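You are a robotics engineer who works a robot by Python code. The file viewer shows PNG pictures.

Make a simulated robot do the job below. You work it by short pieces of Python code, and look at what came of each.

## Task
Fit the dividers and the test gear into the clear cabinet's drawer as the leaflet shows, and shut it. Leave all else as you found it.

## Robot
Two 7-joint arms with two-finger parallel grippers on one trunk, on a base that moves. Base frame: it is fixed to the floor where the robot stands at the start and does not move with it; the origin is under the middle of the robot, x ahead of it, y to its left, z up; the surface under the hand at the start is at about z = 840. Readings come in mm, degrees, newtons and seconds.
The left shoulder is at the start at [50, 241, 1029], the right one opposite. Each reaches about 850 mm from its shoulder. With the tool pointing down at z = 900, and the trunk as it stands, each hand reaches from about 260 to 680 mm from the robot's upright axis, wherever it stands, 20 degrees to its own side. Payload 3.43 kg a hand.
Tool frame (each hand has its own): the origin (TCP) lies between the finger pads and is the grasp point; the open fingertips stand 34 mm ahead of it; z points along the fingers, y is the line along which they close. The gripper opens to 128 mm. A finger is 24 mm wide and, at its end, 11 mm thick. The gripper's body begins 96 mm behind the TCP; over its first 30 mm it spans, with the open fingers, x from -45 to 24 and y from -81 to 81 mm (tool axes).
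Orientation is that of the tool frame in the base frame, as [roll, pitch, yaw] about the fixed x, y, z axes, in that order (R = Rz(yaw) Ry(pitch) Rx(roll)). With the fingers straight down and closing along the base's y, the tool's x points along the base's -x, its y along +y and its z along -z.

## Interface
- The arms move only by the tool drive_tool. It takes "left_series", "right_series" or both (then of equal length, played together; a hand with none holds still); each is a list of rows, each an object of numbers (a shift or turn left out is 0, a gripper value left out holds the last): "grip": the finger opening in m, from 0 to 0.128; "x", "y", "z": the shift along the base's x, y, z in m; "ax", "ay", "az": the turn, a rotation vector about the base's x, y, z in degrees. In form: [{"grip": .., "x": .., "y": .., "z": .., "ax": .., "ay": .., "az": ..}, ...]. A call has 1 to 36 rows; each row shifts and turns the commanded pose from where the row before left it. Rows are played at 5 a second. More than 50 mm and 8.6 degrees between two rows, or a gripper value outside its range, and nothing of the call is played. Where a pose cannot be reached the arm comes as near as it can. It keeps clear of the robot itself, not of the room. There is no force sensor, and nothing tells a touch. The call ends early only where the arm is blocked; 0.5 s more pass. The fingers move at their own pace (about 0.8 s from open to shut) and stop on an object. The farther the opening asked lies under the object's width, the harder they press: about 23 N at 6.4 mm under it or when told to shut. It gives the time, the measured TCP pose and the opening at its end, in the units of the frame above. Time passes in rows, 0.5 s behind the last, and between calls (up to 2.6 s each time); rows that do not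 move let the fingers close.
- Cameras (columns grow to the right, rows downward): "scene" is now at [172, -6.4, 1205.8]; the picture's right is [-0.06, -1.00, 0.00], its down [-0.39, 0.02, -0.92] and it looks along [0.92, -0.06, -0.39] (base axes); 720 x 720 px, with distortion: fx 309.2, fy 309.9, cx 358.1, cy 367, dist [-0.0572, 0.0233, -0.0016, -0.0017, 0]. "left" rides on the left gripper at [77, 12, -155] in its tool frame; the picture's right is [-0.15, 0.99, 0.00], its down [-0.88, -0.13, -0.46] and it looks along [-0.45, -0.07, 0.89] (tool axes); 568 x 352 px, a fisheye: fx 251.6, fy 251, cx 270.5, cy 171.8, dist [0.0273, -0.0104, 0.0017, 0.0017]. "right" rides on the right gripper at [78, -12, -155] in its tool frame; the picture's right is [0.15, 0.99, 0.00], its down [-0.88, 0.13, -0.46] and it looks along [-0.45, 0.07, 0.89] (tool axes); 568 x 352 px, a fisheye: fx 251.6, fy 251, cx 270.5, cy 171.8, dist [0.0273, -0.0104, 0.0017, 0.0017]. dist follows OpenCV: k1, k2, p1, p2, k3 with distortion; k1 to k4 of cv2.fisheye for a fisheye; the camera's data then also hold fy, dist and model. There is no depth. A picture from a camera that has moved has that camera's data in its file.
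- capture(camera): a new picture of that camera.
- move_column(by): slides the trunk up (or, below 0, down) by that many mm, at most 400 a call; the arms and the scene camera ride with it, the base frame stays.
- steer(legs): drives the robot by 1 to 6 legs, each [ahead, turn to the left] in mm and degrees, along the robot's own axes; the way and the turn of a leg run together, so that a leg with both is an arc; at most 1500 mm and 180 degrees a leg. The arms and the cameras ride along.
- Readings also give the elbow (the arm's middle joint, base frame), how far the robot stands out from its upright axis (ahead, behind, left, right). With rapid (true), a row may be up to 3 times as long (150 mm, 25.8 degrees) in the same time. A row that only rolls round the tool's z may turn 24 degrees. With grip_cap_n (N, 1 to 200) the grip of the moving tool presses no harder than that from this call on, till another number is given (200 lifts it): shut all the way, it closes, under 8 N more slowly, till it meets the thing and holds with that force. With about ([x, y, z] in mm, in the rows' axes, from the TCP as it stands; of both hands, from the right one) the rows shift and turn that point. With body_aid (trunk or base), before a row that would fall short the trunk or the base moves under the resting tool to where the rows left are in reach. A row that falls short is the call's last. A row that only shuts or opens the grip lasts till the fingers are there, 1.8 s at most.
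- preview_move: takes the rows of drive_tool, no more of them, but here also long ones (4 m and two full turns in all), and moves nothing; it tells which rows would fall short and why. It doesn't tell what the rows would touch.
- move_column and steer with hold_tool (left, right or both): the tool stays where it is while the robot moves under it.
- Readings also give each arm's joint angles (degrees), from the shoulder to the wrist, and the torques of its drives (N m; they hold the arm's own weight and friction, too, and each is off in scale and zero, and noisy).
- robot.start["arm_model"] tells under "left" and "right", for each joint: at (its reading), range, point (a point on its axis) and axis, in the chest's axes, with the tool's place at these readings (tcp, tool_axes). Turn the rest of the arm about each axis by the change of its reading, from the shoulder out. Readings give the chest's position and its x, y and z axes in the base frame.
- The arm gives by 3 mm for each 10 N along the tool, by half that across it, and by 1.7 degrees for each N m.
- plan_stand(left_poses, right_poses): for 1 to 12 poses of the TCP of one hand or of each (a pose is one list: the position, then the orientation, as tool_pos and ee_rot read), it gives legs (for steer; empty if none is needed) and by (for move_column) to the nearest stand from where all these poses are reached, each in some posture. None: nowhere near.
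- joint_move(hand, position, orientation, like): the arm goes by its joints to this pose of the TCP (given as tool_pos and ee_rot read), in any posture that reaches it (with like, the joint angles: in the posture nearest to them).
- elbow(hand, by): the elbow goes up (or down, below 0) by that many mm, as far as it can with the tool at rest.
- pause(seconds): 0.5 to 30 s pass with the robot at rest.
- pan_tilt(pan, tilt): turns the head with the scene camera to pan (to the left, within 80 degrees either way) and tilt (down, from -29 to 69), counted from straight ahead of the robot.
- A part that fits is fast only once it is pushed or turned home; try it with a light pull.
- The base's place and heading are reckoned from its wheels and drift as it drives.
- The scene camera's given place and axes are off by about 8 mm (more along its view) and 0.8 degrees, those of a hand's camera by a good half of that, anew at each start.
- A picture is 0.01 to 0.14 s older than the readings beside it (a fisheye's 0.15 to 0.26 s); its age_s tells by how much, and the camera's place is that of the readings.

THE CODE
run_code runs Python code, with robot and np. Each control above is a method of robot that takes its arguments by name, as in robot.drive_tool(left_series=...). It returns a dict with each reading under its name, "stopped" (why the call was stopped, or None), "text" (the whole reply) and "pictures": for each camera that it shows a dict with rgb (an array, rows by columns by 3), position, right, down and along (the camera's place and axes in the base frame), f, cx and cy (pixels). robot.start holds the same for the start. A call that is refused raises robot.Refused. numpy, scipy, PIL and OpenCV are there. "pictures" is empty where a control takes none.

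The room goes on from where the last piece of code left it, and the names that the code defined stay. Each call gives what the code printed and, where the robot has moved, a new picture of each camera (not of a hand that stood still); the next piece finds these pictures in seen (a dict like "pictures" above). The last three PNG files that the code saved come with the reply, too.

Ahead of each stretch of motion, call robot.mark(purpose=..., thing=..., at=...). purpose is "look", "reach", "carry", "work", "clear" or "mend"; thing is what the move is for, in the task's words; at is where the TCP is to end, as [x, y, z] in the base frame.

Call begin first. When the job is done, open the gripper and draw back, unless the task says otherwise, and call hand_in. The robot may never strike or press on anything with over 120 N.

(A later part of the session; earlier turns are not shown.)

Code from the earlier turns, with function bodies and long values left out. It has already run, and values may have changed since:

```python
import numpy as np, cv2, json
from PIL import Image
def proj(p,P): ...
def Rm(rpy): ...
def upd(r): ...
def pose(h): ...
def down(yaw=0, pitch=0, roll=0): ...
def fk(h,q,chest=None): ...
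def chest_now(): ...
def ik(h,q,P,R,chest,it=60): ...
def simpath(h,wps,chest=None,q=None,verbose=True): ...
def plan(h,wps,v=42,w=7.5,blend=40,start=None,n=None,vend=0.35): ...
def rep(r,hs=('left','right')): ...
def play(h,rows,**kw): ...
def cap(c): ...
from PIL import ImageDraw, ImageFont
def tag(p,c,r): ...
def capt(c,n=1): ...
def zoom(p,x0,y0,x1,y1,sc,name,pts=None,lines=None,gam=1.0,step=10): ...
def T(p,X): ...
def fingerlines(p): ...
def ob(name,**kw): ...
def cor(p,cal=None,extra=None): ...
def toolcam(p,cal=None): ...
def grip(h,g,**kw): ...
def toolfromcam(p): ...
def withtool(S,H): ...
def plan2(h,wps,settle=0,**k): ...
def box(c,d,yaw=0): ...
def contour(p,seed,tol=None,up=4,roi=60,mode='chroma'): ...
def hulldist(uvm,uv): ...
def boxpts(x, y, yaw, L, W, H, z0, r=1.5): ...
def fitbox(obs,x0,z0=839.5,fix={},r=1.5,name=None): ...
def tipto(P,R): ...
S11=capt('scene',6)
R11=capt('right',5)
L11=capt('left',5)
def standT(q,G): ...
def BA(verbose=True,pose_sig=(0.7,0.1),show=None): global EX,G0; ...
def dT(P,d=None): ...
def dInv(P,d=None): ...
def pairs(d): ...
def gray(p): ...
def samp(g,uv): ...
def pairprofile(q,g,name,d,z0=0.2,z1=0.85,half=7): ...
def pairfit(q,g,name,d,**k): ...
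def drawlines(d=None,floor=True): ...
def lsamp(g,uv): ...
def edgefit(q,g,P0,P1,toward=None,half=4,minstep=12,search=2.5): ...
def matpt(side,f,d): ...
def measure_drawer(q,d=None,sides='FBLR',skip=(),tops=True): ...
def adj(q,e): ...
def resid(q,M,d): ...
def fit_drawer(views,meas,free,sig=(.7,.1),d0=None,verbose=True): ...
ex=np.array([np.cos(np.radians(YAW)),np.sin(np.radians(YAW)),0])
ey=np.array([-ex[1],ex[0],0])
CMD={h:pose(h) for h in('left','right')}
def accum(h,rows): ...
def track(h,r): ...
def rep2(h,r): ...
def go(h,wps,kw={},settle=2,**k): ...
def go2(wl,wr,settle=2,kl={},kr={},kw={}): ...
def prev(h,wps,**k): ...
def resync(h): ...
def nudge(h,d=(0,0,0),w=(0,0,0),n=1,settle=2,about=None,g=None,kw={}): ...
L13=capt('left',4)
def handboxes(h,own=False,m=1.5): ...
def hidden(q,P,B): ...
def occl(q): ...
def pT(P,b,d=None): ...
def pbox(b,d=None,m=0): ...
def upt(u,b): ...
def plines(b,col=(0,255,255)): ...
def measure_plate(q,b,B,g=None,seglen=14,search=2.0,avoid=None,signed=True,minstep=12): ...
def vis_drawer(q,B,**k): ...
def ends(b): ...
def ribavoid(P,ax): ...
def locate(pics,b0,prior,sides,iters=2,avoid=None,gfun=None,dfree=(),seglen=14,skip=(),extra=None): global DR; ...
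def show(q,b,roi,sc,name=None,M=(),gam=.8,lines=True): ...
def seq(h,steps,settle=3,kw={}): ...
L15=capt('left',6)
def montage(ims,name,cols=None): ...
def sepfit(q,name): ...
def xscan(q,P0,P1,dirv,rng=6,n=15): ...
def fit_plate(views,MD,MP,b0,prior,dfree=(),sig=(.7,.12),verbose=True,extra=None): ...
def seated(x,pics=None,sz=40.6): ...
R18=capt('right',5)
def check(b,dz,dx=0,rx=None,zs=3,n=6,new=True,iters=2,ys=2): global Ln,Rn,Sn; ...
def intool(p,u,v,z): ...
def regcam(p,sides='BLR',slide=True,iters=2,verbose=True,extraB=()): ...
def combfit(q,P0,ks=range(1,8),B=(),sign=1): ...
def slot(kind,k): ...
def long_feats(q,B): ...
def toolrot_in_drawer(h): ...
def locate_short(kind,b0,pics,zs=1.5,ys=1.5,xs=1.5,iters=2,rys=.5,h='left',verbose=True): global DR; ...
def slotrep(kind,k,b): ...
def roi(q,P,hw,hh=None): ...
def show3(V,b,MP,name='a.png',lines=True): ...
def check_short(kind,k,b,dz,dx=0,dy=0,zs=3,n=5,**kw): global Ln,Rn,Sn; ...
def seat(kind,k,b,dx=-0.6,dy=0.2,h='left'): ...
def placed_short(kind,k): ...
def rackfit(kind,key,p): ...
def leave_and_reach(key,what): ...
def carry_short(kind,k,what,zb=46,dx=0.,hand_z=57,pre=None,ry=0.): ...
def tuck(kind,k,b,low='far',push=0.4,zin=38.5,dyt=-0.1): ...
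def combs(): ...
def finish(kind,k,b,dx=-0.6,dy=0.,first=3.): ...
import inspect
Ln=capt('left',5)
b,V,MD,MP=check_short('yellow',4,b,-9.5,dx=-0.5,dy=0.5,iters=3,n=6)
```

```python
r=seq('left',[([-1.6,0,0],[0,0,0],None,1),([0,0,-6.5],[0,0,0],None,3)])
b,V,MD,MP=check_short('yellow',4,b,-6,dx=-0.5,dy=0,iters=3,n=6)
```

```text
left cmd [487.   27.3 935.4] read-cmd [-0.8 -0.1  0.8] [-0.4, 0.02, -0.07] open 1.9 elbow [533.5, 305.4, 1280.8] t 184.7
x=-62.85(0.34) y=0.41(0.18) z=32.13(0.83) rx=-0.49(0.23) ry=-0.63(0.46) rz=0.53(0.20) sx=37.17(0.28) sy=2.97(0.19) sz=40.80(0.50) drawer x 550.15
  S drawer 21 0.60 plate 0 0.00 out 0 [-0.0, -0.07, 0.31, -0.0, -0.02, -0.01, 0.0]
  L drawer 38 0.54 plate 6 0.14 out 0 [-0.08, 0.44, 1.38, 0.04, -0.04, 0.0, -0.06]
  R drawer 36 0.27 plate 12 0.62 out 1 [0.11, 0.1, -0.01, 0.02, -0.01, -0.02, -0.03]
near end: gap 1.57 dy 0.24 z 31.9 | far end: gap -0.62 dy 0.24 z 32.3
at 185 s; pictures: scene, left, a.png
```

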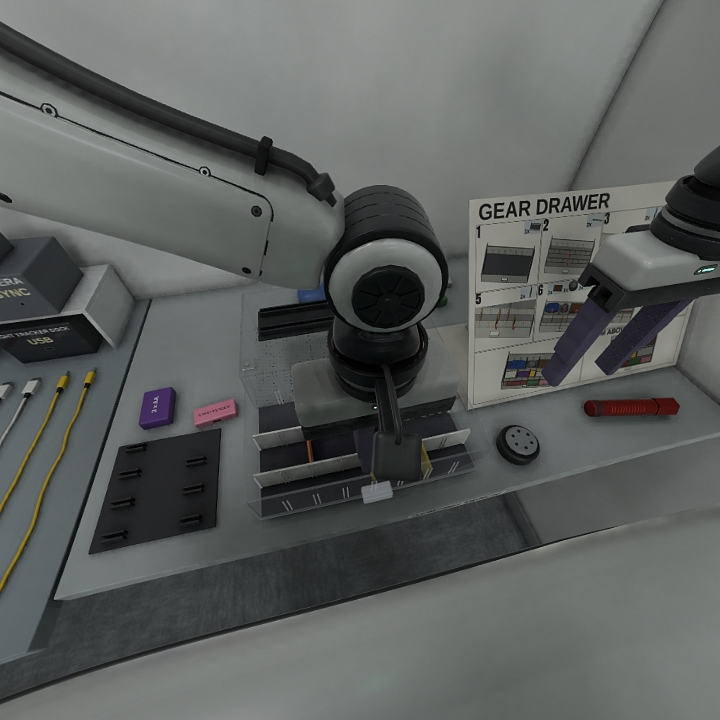

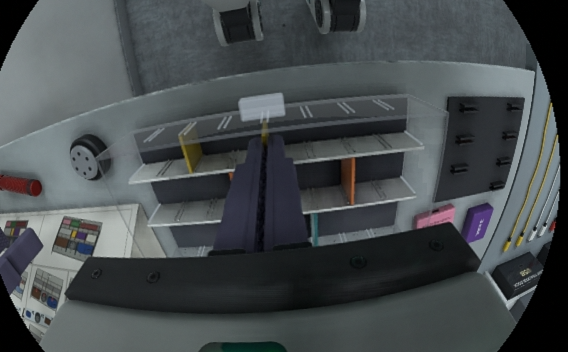

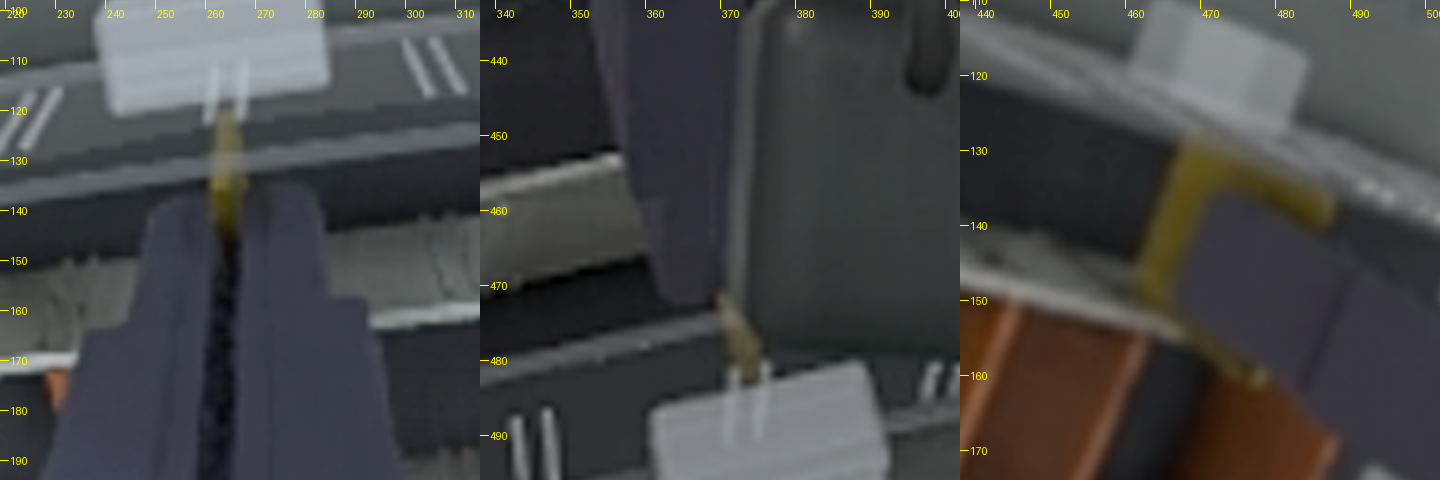

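```python
b,V,MD,MP=finish('yellow',4,b,dx=-0.6,dy=0.0)
```

```text
left cmd [486.7  27.4 932.4] read-cmd [-0.  -0.3  0.7] [-0.4, 0.02, -0.07] open 1.9 elbow [533.0, 305.6, 1276.4] t 185.4
left cmd [486.4  27.4 900.7] read-cmd [-1.  -0.6  3.8] [-0.31, -0.09, -0.08] open 1.9 elbow [539.3, 294.6, 1267.5] t 186.9
x=-62.98(0.53) y=0.25(0.28) z=-0.20(1.16) rx=-0.31(0.24) ry=-0.41(0.47) rz=0.52(0.20) sx=37.13(0.30) sy=2.99(0.20) sz=40.80(0.50) drawer x 548.84
  S drawer 16 0.24 plate 0 0.00 out 0 [-0.03, -0.04, 0.11, 0.0, -0.03, -0.03, 0.0]
  L drawer 37 0.50 plate 2 0.14 out 0 [0.16, 0.77, 0.67, 0.06, -0.05, -0.01, -0.02]
  R drawer 30 0.26 plate 4 0.21 out 0 [-0.07, 0.04, 0.24, 0.05, -0.04, -0.01, -0.12]
near end: gap 1.46 dy 0.08 z -0.3 | far end: gap -0.48 dy 0.07 z -0.1
at 187 s; pictures: scene, left, a.png
```

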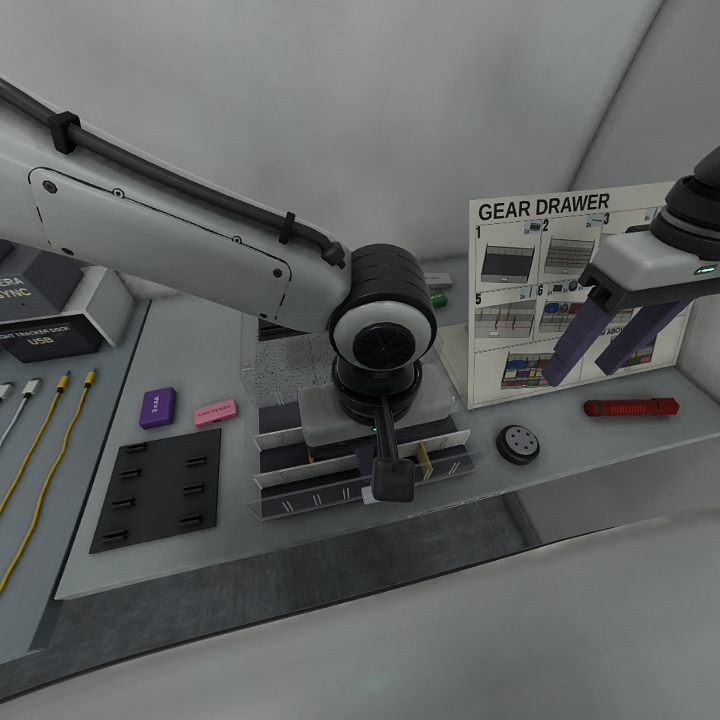

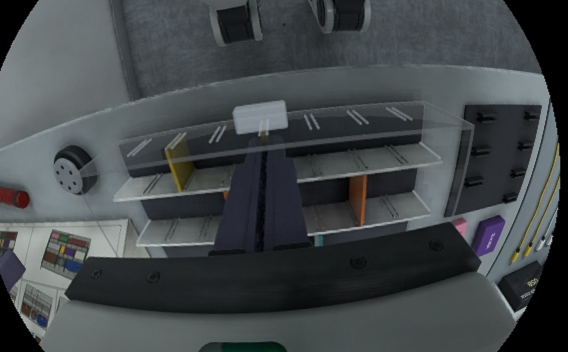

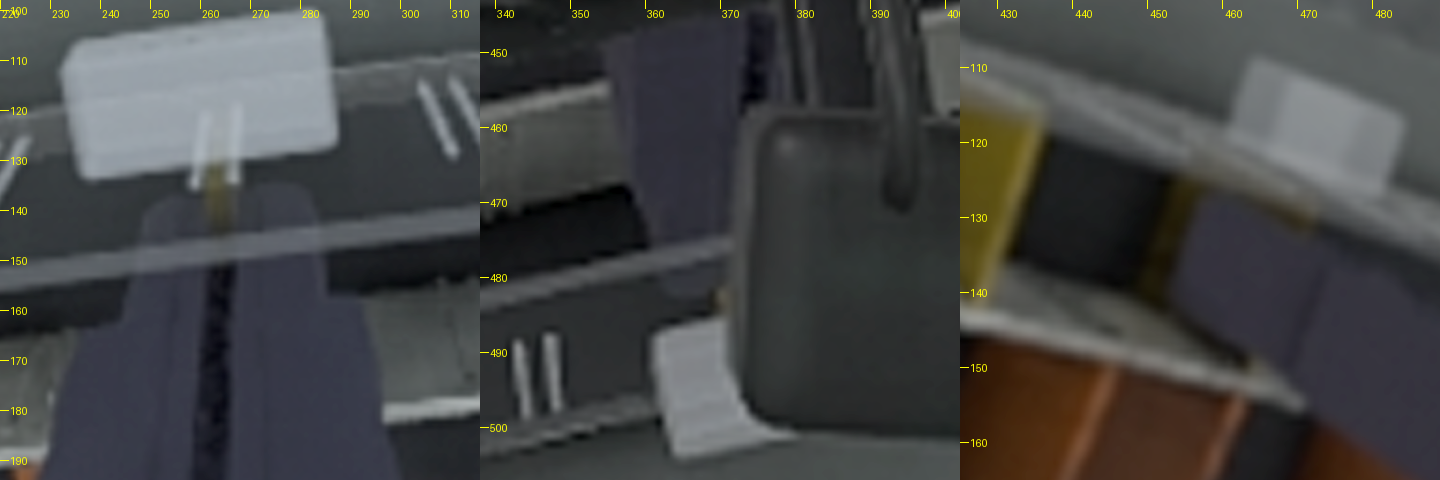

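```python
placed_short('yellow',4)
pics={k:v for k,v in globals().items() if isinstance(v,dict) and 'rgb' in v and 'position' in v}
for k,v in pics.items(): print(k,v['rgb'].shape,np.round(v['position']),np.round(v['along'],2),[kk for kk in v if kk not in('rgb','position','right','down','along','f','cx','cy','fy','dist','model','age_s')])
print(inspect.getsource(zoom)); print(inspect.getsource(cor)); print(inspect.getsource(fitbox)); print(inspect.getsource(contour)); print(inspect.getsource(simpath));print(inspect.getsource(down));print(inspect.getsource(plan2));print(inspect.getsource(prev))
```

```text
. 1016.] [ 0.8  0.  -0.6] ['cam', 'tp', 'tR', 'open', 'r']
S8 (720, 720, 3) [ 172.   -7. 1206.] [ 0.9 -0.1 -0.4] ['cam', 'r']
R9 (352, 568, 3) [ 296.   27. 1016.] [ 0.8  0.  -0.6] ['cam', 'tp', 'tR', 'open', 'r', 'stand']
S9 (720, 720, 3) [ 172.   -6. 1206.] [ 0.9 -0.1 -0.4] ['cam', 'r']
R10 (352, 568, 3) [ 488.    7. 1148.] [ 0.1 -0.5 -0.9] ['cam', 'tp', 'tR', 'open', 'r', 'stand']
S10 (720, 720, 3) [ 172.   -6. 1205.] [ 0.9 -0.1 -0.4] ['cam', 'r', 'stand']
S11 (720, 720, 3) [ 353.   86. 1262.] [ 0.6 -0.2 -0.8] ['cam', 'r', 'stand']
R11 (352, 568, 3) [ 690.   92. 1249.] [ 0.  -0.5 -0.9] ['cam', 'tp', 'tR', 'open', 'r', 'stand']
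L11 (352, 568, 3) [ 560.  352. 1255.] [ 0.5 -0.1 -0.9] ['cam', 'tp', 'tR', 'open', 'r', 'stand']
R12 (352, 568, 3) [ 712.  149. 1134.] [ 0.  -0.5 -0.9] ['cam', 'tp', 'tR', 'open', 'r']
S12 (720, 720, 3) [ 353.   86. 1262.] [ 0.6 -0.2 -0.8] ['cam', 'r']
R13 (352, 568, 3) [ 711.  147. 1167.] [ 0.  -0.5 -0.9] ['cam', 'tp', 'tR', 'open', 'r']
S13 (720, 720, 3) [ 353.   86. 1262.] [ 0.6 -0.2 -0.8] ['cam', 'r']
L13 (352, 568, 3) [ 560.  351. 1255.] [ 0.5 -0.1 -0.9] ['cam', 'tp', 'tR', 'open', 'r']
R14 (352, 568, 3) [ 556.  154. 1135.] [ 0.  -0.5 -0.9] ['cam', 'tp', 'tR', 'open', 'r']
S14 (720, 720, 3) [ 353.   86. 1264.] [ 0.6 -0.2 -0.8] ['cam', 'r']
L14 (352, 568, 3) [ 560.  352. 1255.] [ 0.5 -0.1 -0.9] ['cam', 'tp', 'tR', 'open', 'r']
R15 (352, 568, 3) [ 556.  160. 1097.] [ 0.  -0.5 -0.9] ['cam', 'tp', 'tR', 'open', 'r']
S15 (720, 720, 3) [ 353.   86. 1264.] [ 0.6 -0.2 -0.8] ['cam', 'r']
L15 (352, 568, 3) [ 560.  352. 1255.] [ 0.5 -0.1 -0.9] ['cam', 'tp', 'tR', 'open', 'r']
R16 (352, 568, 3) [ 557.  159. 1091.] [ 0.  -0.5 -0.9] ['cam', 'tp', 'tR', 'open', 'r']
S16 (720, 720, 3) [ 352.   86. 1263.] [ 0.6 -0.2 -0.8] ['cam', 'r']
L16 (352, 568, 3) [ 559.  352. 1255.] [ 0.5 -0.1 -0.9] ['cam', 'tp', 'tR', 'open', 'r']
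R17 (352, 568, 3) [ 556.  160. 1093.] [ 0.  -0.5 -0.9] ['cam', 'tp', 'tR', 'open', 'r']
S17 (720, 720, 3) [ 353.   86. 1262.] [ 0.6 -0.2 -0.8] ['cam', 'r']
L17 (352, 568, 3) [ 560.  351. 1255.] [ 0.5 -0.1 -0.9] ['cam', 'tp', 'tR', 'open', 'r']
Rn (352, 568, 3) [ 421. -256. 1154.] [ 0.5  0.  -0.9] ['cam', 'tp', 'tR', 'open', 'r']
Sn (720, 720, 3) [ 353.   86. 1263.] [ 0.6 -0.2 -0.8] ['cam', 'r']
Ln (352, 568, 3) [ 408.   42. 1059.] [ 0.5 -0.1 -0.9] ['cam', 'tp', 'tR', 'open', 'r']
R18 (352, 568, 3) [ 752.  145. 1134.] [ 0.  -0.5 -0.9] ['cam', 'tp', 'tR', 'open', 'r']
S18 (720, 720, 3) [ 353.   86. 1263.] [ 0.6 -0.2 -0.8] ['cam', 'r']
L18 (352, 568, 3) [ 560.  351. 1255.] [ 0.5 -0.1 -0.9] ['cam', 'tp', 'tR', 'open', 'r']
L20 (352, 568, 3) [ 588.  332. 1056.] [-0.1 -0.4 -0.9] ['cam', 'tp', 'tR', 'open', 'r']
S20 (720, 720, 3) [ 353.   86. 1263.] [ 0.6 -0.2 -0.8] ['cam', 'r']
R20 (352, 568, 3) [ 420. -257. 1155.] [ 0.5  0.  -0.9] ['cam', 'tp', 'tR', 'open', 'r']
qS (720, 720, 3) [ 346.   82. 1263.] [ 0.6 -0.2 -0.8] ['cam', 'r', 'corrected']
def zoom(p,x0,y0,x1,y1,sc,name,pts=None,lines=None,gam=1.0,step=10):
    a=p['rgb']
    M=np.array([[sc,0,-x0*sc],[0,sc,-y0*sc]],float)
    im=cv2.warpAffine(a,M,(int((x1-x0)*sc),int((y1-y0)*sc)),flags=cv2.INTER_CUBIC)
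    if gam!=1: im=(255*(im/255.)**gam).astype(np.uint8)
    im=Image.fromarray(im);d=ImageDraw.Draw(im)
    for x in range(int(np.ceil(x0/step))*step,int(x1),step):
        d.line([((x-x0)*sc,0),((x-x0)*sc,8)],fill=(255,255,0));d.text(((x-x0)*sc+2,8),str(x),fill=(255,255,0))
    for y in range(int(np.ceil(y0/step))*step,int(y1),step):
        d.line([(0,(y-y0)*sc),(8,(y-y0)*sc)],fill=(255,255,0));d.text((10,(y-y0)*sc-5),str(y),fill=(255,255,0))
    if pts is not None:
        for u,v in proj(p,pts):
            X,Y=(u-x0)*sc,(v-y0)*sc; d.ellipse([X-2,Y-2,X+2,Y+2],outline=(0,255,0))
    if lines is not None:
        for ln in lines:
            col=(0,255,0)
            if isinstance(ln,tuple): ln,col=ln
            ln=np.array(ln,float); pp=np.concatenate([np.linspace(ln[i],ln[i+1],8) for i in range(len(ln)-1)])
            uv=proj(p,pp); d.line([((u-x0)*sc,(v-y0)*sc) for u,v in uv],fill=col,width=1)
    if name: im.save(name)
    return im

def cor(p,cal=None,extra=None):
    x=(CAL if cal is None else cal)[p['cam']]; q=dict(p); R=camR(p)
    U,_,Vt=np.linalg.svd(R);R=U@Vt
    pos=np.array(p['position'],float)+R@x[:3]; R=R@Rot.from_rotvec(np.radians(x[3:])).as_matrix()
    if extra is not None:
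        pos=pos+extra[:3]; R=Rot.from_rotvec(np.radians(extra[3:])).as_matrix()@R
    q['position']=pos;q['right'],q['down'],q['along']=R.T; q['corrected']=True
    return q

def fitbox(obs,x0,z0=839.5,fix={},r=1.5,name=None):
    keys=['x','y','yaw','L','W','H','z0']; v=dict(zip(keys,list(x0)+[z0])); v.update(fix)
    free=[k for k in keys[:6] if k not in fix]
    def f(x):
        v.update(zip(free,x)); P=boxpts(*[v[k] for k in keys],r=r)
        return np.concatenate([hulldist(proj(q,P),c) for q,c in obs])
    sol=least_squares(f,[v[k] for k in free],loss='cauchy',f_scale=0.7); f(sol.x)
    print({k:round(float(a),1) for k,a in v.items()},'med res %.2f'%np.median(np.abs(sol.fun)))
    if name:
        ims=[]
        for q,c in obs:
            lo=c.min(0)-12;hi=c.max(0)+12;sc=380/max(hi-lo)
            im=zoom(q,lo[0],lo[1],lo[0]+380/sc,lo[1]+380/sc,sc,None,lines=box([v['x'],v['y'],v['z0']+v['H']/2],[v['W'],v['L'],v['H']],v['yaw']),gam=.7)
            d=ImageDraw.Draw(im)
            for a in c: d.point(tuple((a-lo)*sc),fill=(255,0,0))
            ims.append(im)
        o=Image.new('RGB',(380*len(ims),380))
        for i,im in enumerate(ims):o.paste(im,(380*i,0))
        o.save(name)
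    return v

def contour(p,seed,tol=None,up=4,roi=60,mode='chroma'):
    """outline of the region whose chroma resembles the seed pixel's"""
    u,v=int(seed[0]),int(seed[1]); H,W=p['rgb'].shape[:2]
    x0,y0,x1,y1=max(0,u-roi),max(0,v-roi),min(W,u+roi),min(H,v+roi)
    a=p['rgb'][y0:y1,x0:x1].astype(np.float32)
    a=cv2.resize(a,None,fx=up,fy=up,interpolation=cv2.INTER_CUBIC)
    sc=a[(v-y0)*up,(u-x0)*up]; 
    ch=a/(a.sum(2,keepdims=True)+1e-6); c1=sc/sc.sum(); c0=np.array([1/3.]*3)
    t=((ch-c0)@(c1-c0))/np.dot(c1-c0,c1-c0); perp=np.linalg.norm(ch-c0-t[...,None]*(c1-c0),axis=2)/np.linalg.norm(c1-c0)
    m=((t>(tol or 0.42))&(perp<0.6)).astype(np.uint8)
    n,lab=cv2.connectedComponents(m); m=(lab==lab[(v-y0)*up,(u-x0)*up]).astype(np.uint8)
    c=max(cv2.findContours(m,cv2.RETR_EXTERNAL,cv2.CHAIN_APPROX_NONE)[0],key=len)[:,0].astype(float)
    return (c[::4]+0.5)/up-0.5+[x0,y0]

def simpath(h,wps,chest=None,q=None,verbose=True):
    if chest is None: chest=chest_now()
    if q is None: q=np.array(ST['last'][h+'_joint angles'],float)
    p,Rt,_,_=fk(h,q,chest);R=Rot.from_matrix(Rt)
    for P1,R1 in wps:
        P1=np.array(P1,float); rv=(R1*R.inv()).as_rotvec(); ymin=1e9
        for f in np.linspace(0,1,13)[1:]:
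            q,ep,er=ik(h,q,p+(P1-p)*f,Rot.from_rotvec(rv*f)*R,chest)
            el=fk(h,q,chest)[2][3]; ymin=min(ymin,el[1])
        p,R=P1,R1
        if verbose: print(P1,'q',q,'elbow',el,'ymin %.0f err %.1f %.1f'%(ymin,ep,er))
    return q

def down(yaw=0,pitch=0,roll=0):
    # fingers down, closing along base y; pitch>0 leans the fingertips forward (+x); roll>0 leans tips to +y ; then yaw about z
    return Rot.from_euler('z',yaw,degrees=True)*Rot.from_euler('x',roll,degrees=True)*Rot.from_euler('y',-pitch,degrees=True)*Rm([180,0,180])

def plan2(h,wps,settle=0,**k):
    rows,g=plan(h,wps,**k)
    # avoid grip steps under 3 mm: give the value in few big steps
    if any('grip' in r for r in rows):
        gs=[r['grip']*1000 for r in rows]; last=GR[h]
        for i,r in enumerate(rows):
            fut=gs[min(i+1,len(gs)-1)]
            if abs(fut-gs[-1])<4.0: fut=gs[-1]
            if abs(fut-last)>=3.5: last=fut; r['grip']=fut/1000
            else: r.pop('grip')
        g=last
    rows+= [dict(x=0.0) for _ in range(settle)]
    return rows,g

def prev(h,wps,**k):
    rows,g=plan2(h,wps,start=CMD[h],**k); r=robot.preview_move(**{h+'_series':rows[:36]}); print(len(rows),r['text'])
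at 187 s; pictures: none, as the robot has not moved
```

```python
zoom(L11,0,0,568,352,2.4,'a.png',gam=.8,step=20);zoom(R11,0,0,568,352,2.4,'b.png',gam=.8,step=20);zoom(R18,0,0,568,352,2.4,'c.png',gam=.8,step=20)
print([k for k in pics])
```

```text
['S0', 'L0', 'R0', 'S1', 'R1', 'L1', 'R2', 'S2', 'q', 'R3', 'S3', 'R4', 'S4', 'L2', 'R5', 'S5', 'L3', 'R6', 'S6', 'L4', 'L5', 'L6', 'L7', 'R7', 'S7', 'R8', 'S8', 'R9', 'S9', 'R10', 'S10', 'S11', 'R11', 'L11', 'R12', 'S12', 'R13', 'S13', 'L13', 'R14', 'S14', 'L14', 'R15', 'S15', 'L15', 'R16', 'S16', 'L16', 'R17', 'S17', 'L17', 'Rn', 'Sn', 'Ln', 'R18', 'S18', 'L18', 'L20', 'S20', 'R20', 'qS']
at 187 s; pictures: a.png, b.png, c.png
```

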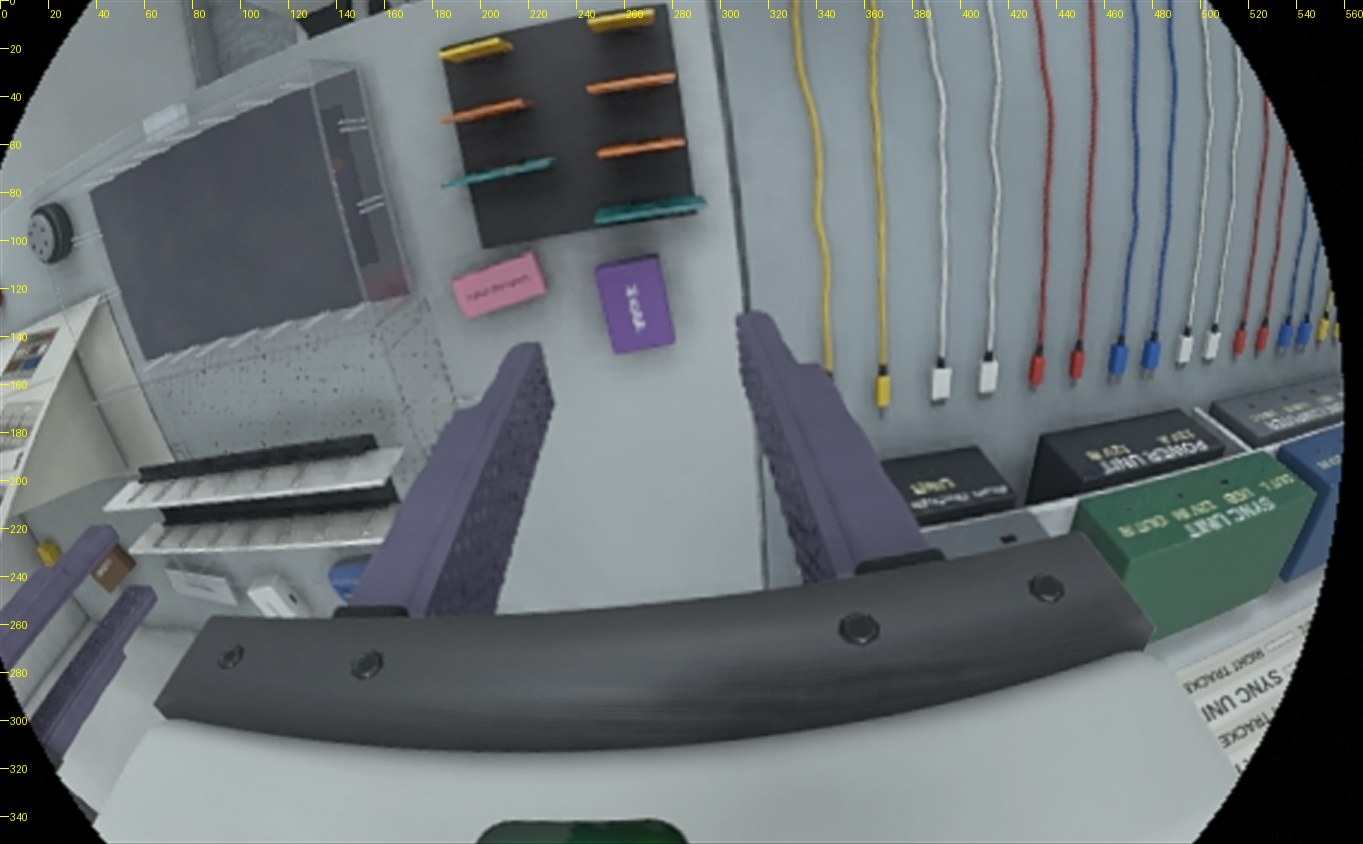

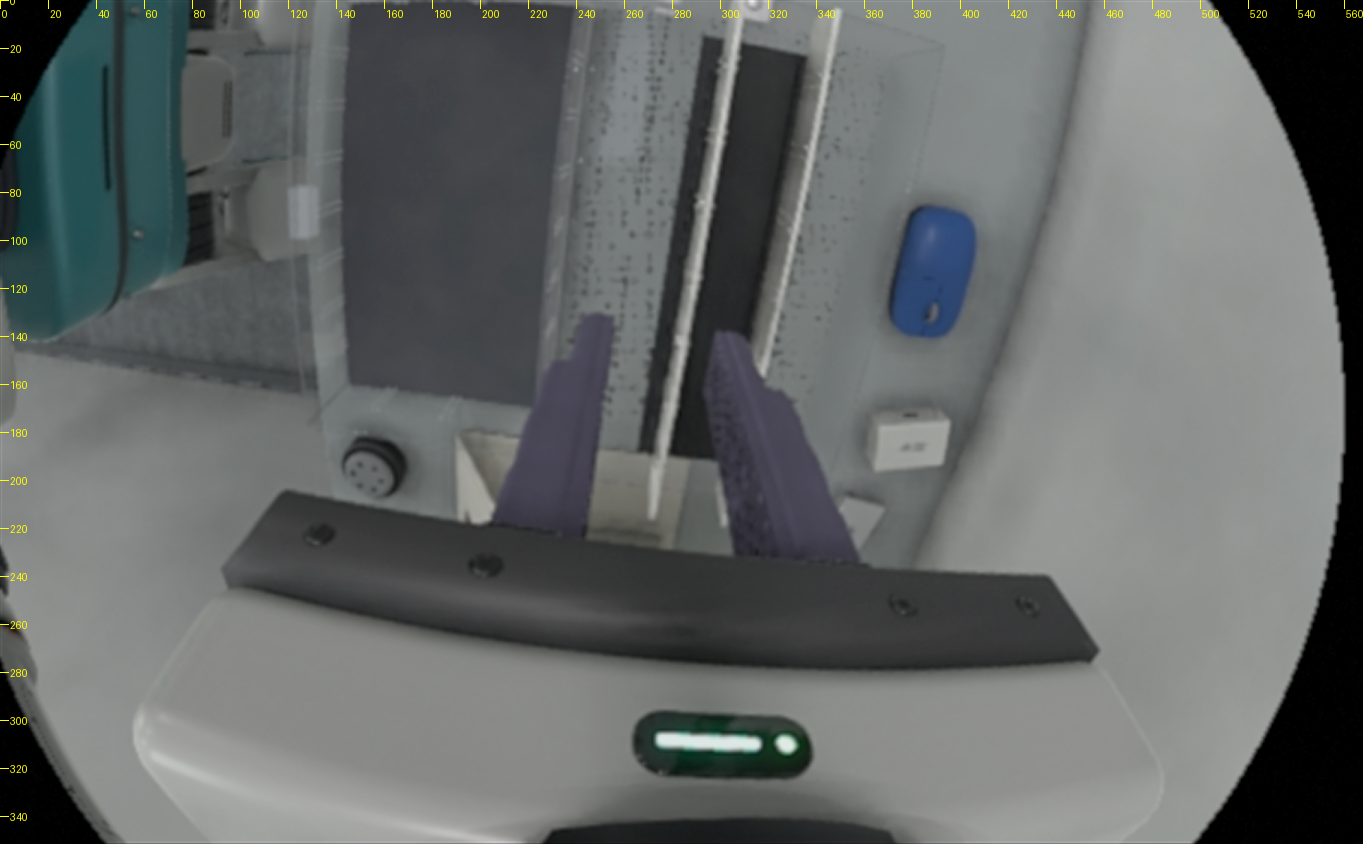

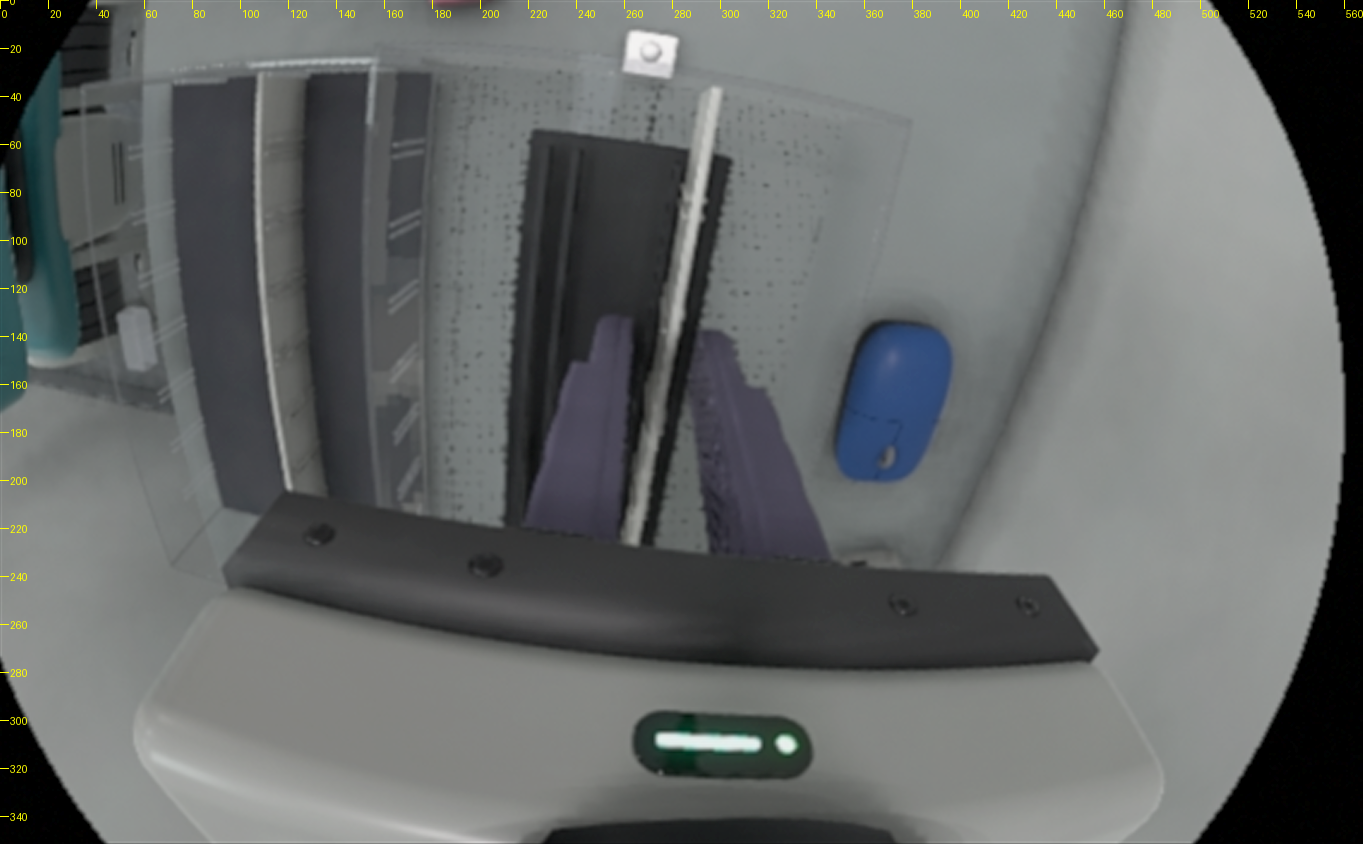

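```python
ims=[]
for k in ['R1','R2','R3','R4','R5','R6','R7','R8','R9','R10','L1','L2','L3','L4','L5','L6']:
    im=Image.fromarray(pics[k]['rgb']).resize((426,264));ImageDraw.Draw(im).text((5,5),k+str(np.round(pics[k]['position'])),fill=(255,255,0));ims.append(im)
montage(ims,'a.png',4)
zoom(L13,0,120,200,300,6,'b.png',gam=.8)
zoom(S11,280,180,720,470,3,'c.png',gam=.8,step=20)
```

```text
at 187 s; pictures: a.png, b.png, c.png
```

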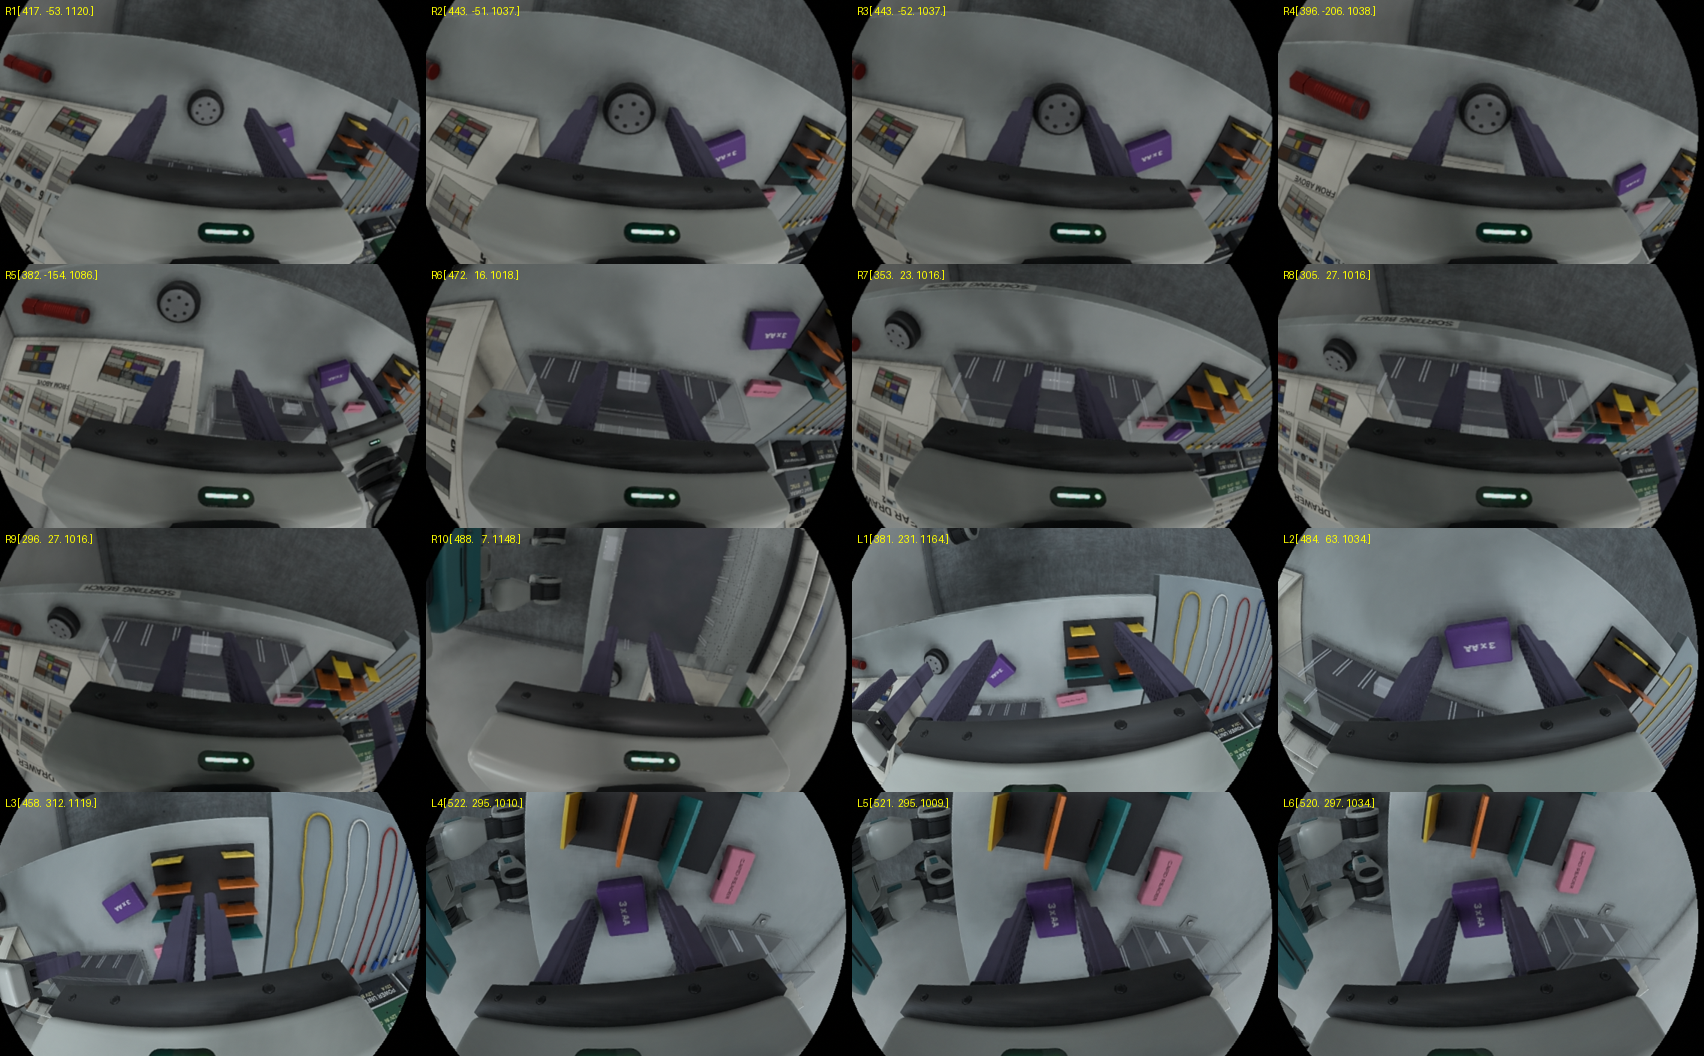

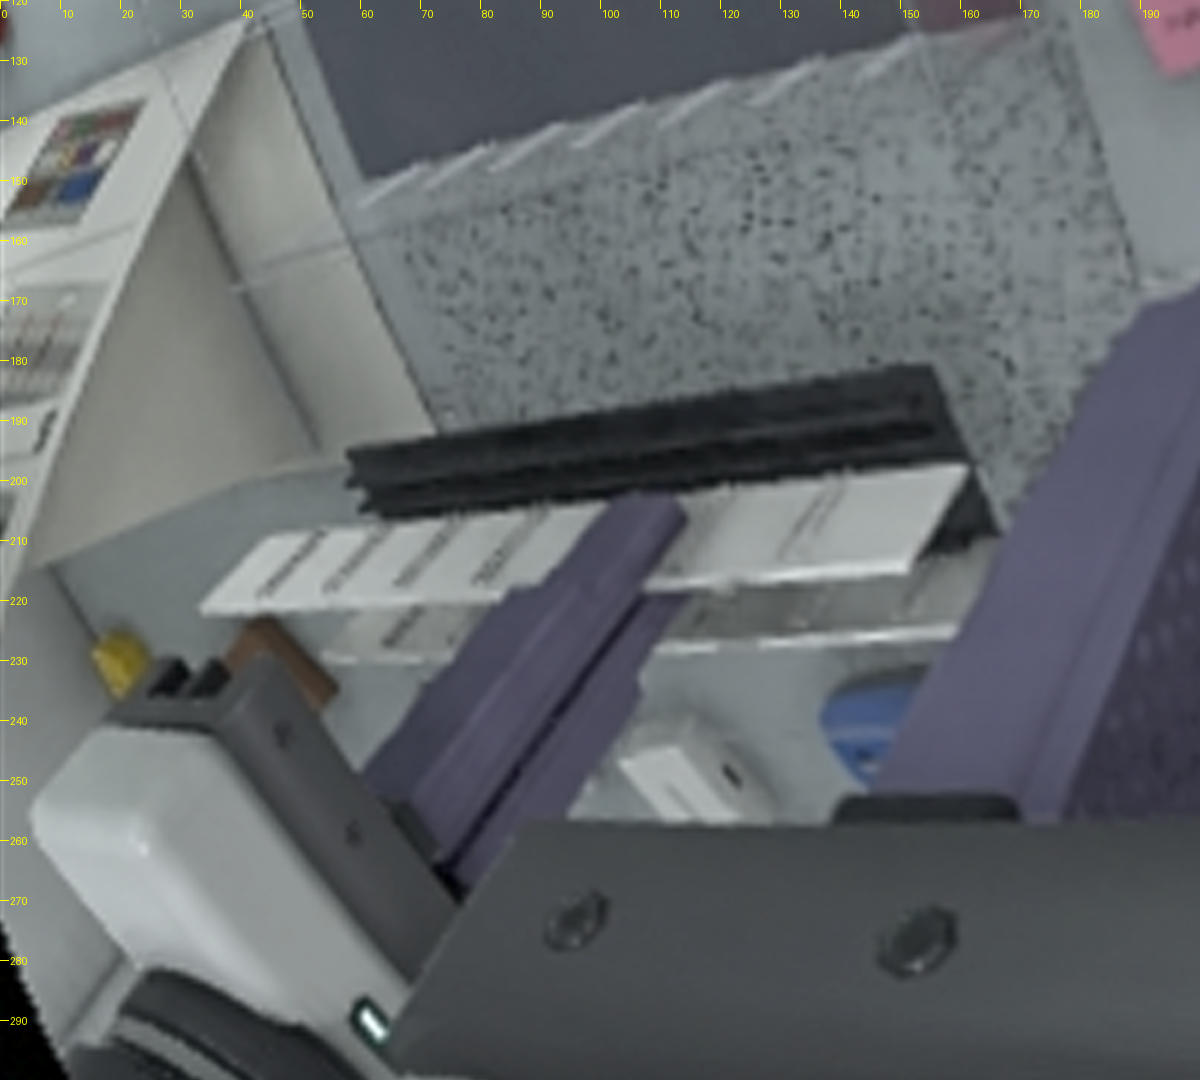

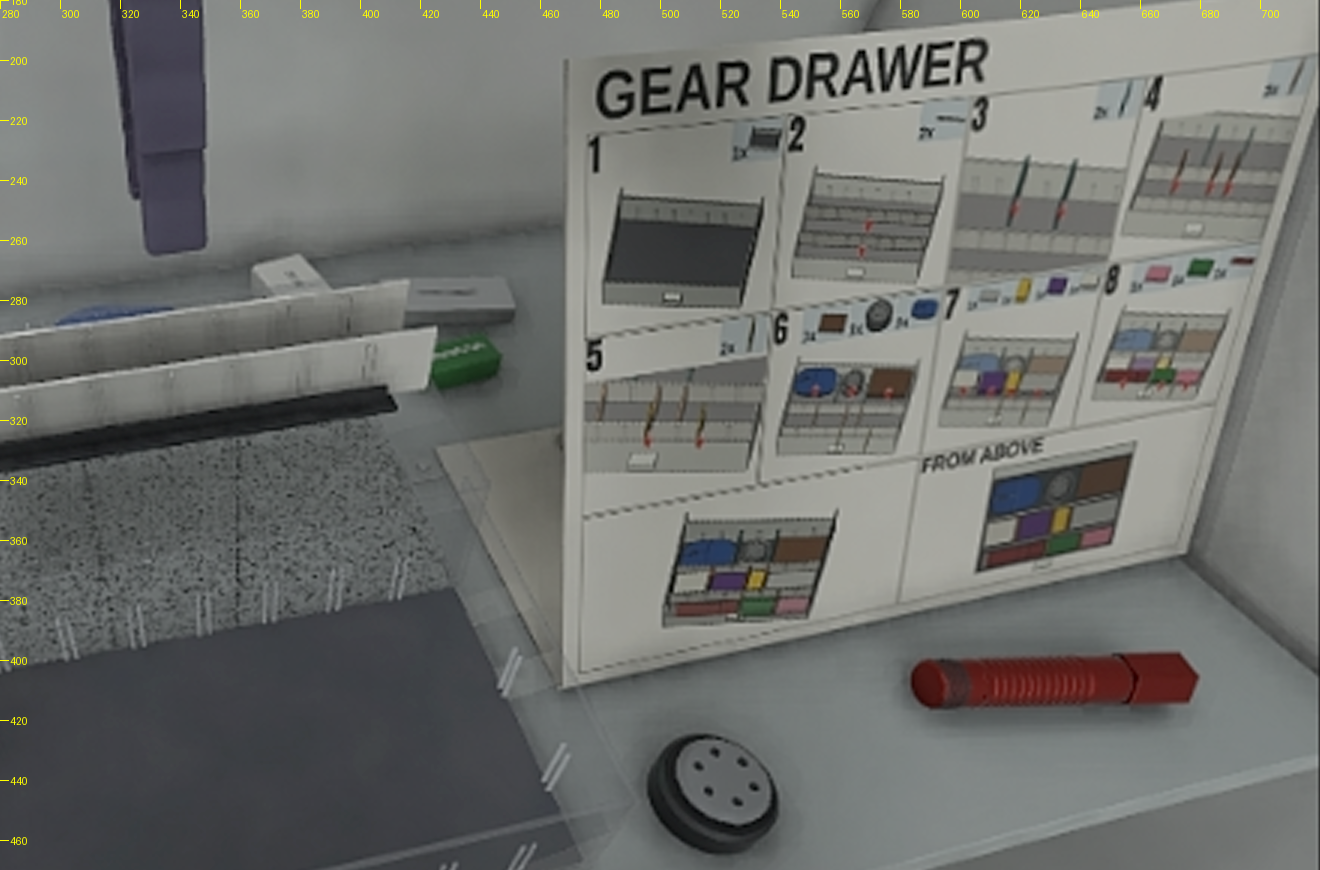

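```python
def ortho(p,x0,x1,y0,y1,z,sc,name=None,gam=.8,step=50,rgb=None):
    """top view: x up, y to the left"""
    q=p if p.get('corrected') else cor(p)
    xs=x1-np.arange(int((x1-x0)*sc))/sc; ys=y1-np.arange(int((y1-y0)*sc))/sc
    X,Y=np.meshgrid(xs,ys,indexing='ij'); P=np.c_[X.ravel(),Y.ravel(),np.full(X.size,z)]
    uv=proj(q,P).astype(np.float32).reshape(X.shape+(2,))
    im=cv2.remap(q['rgb'] if rgb is None else rgb,uv[...,0],uv[...,1],cv2.INTER_CUBIC)
    im=Image.fromarray((255*(im/255.)**gam).astype(np.uint8));d=ImageDraw.Draw(im)
    for x in np.arange(np.ceil(x0/step)*step,x1,step):
        d.text((2,(x1-x)*sc-5),'%d'%x,fill=(255,255,0))
        for y in np.arange(np.ceil(y0/step)*step,y1,step):
            U,W=(y1-y)*sc,(x1-x)*sc; d.line([(U-2,W),(U+2,W)],fill=(255,255,0));d.line([(U,W-2),(U,W+2)],fill=(255,255,0))
    for y in np.arange(np.ceil(y0/step)*step,y1,step): d.text(((y1-y)*sc-10,2),'%d'%y,fill=(255,255,0))
    if name: im.save(name)
    return im
ims=[ortho(pics[k],680,1020,-620,120,845,1.2) for k in ['L11','L15','L18','R11','S20','R10']]
montage(ims,'a.png',2)
zoom(L15,0,160,160,290,7,'b.png',gam=.8)
```

```text
at 187 s; pictures: a.png, b.png
```

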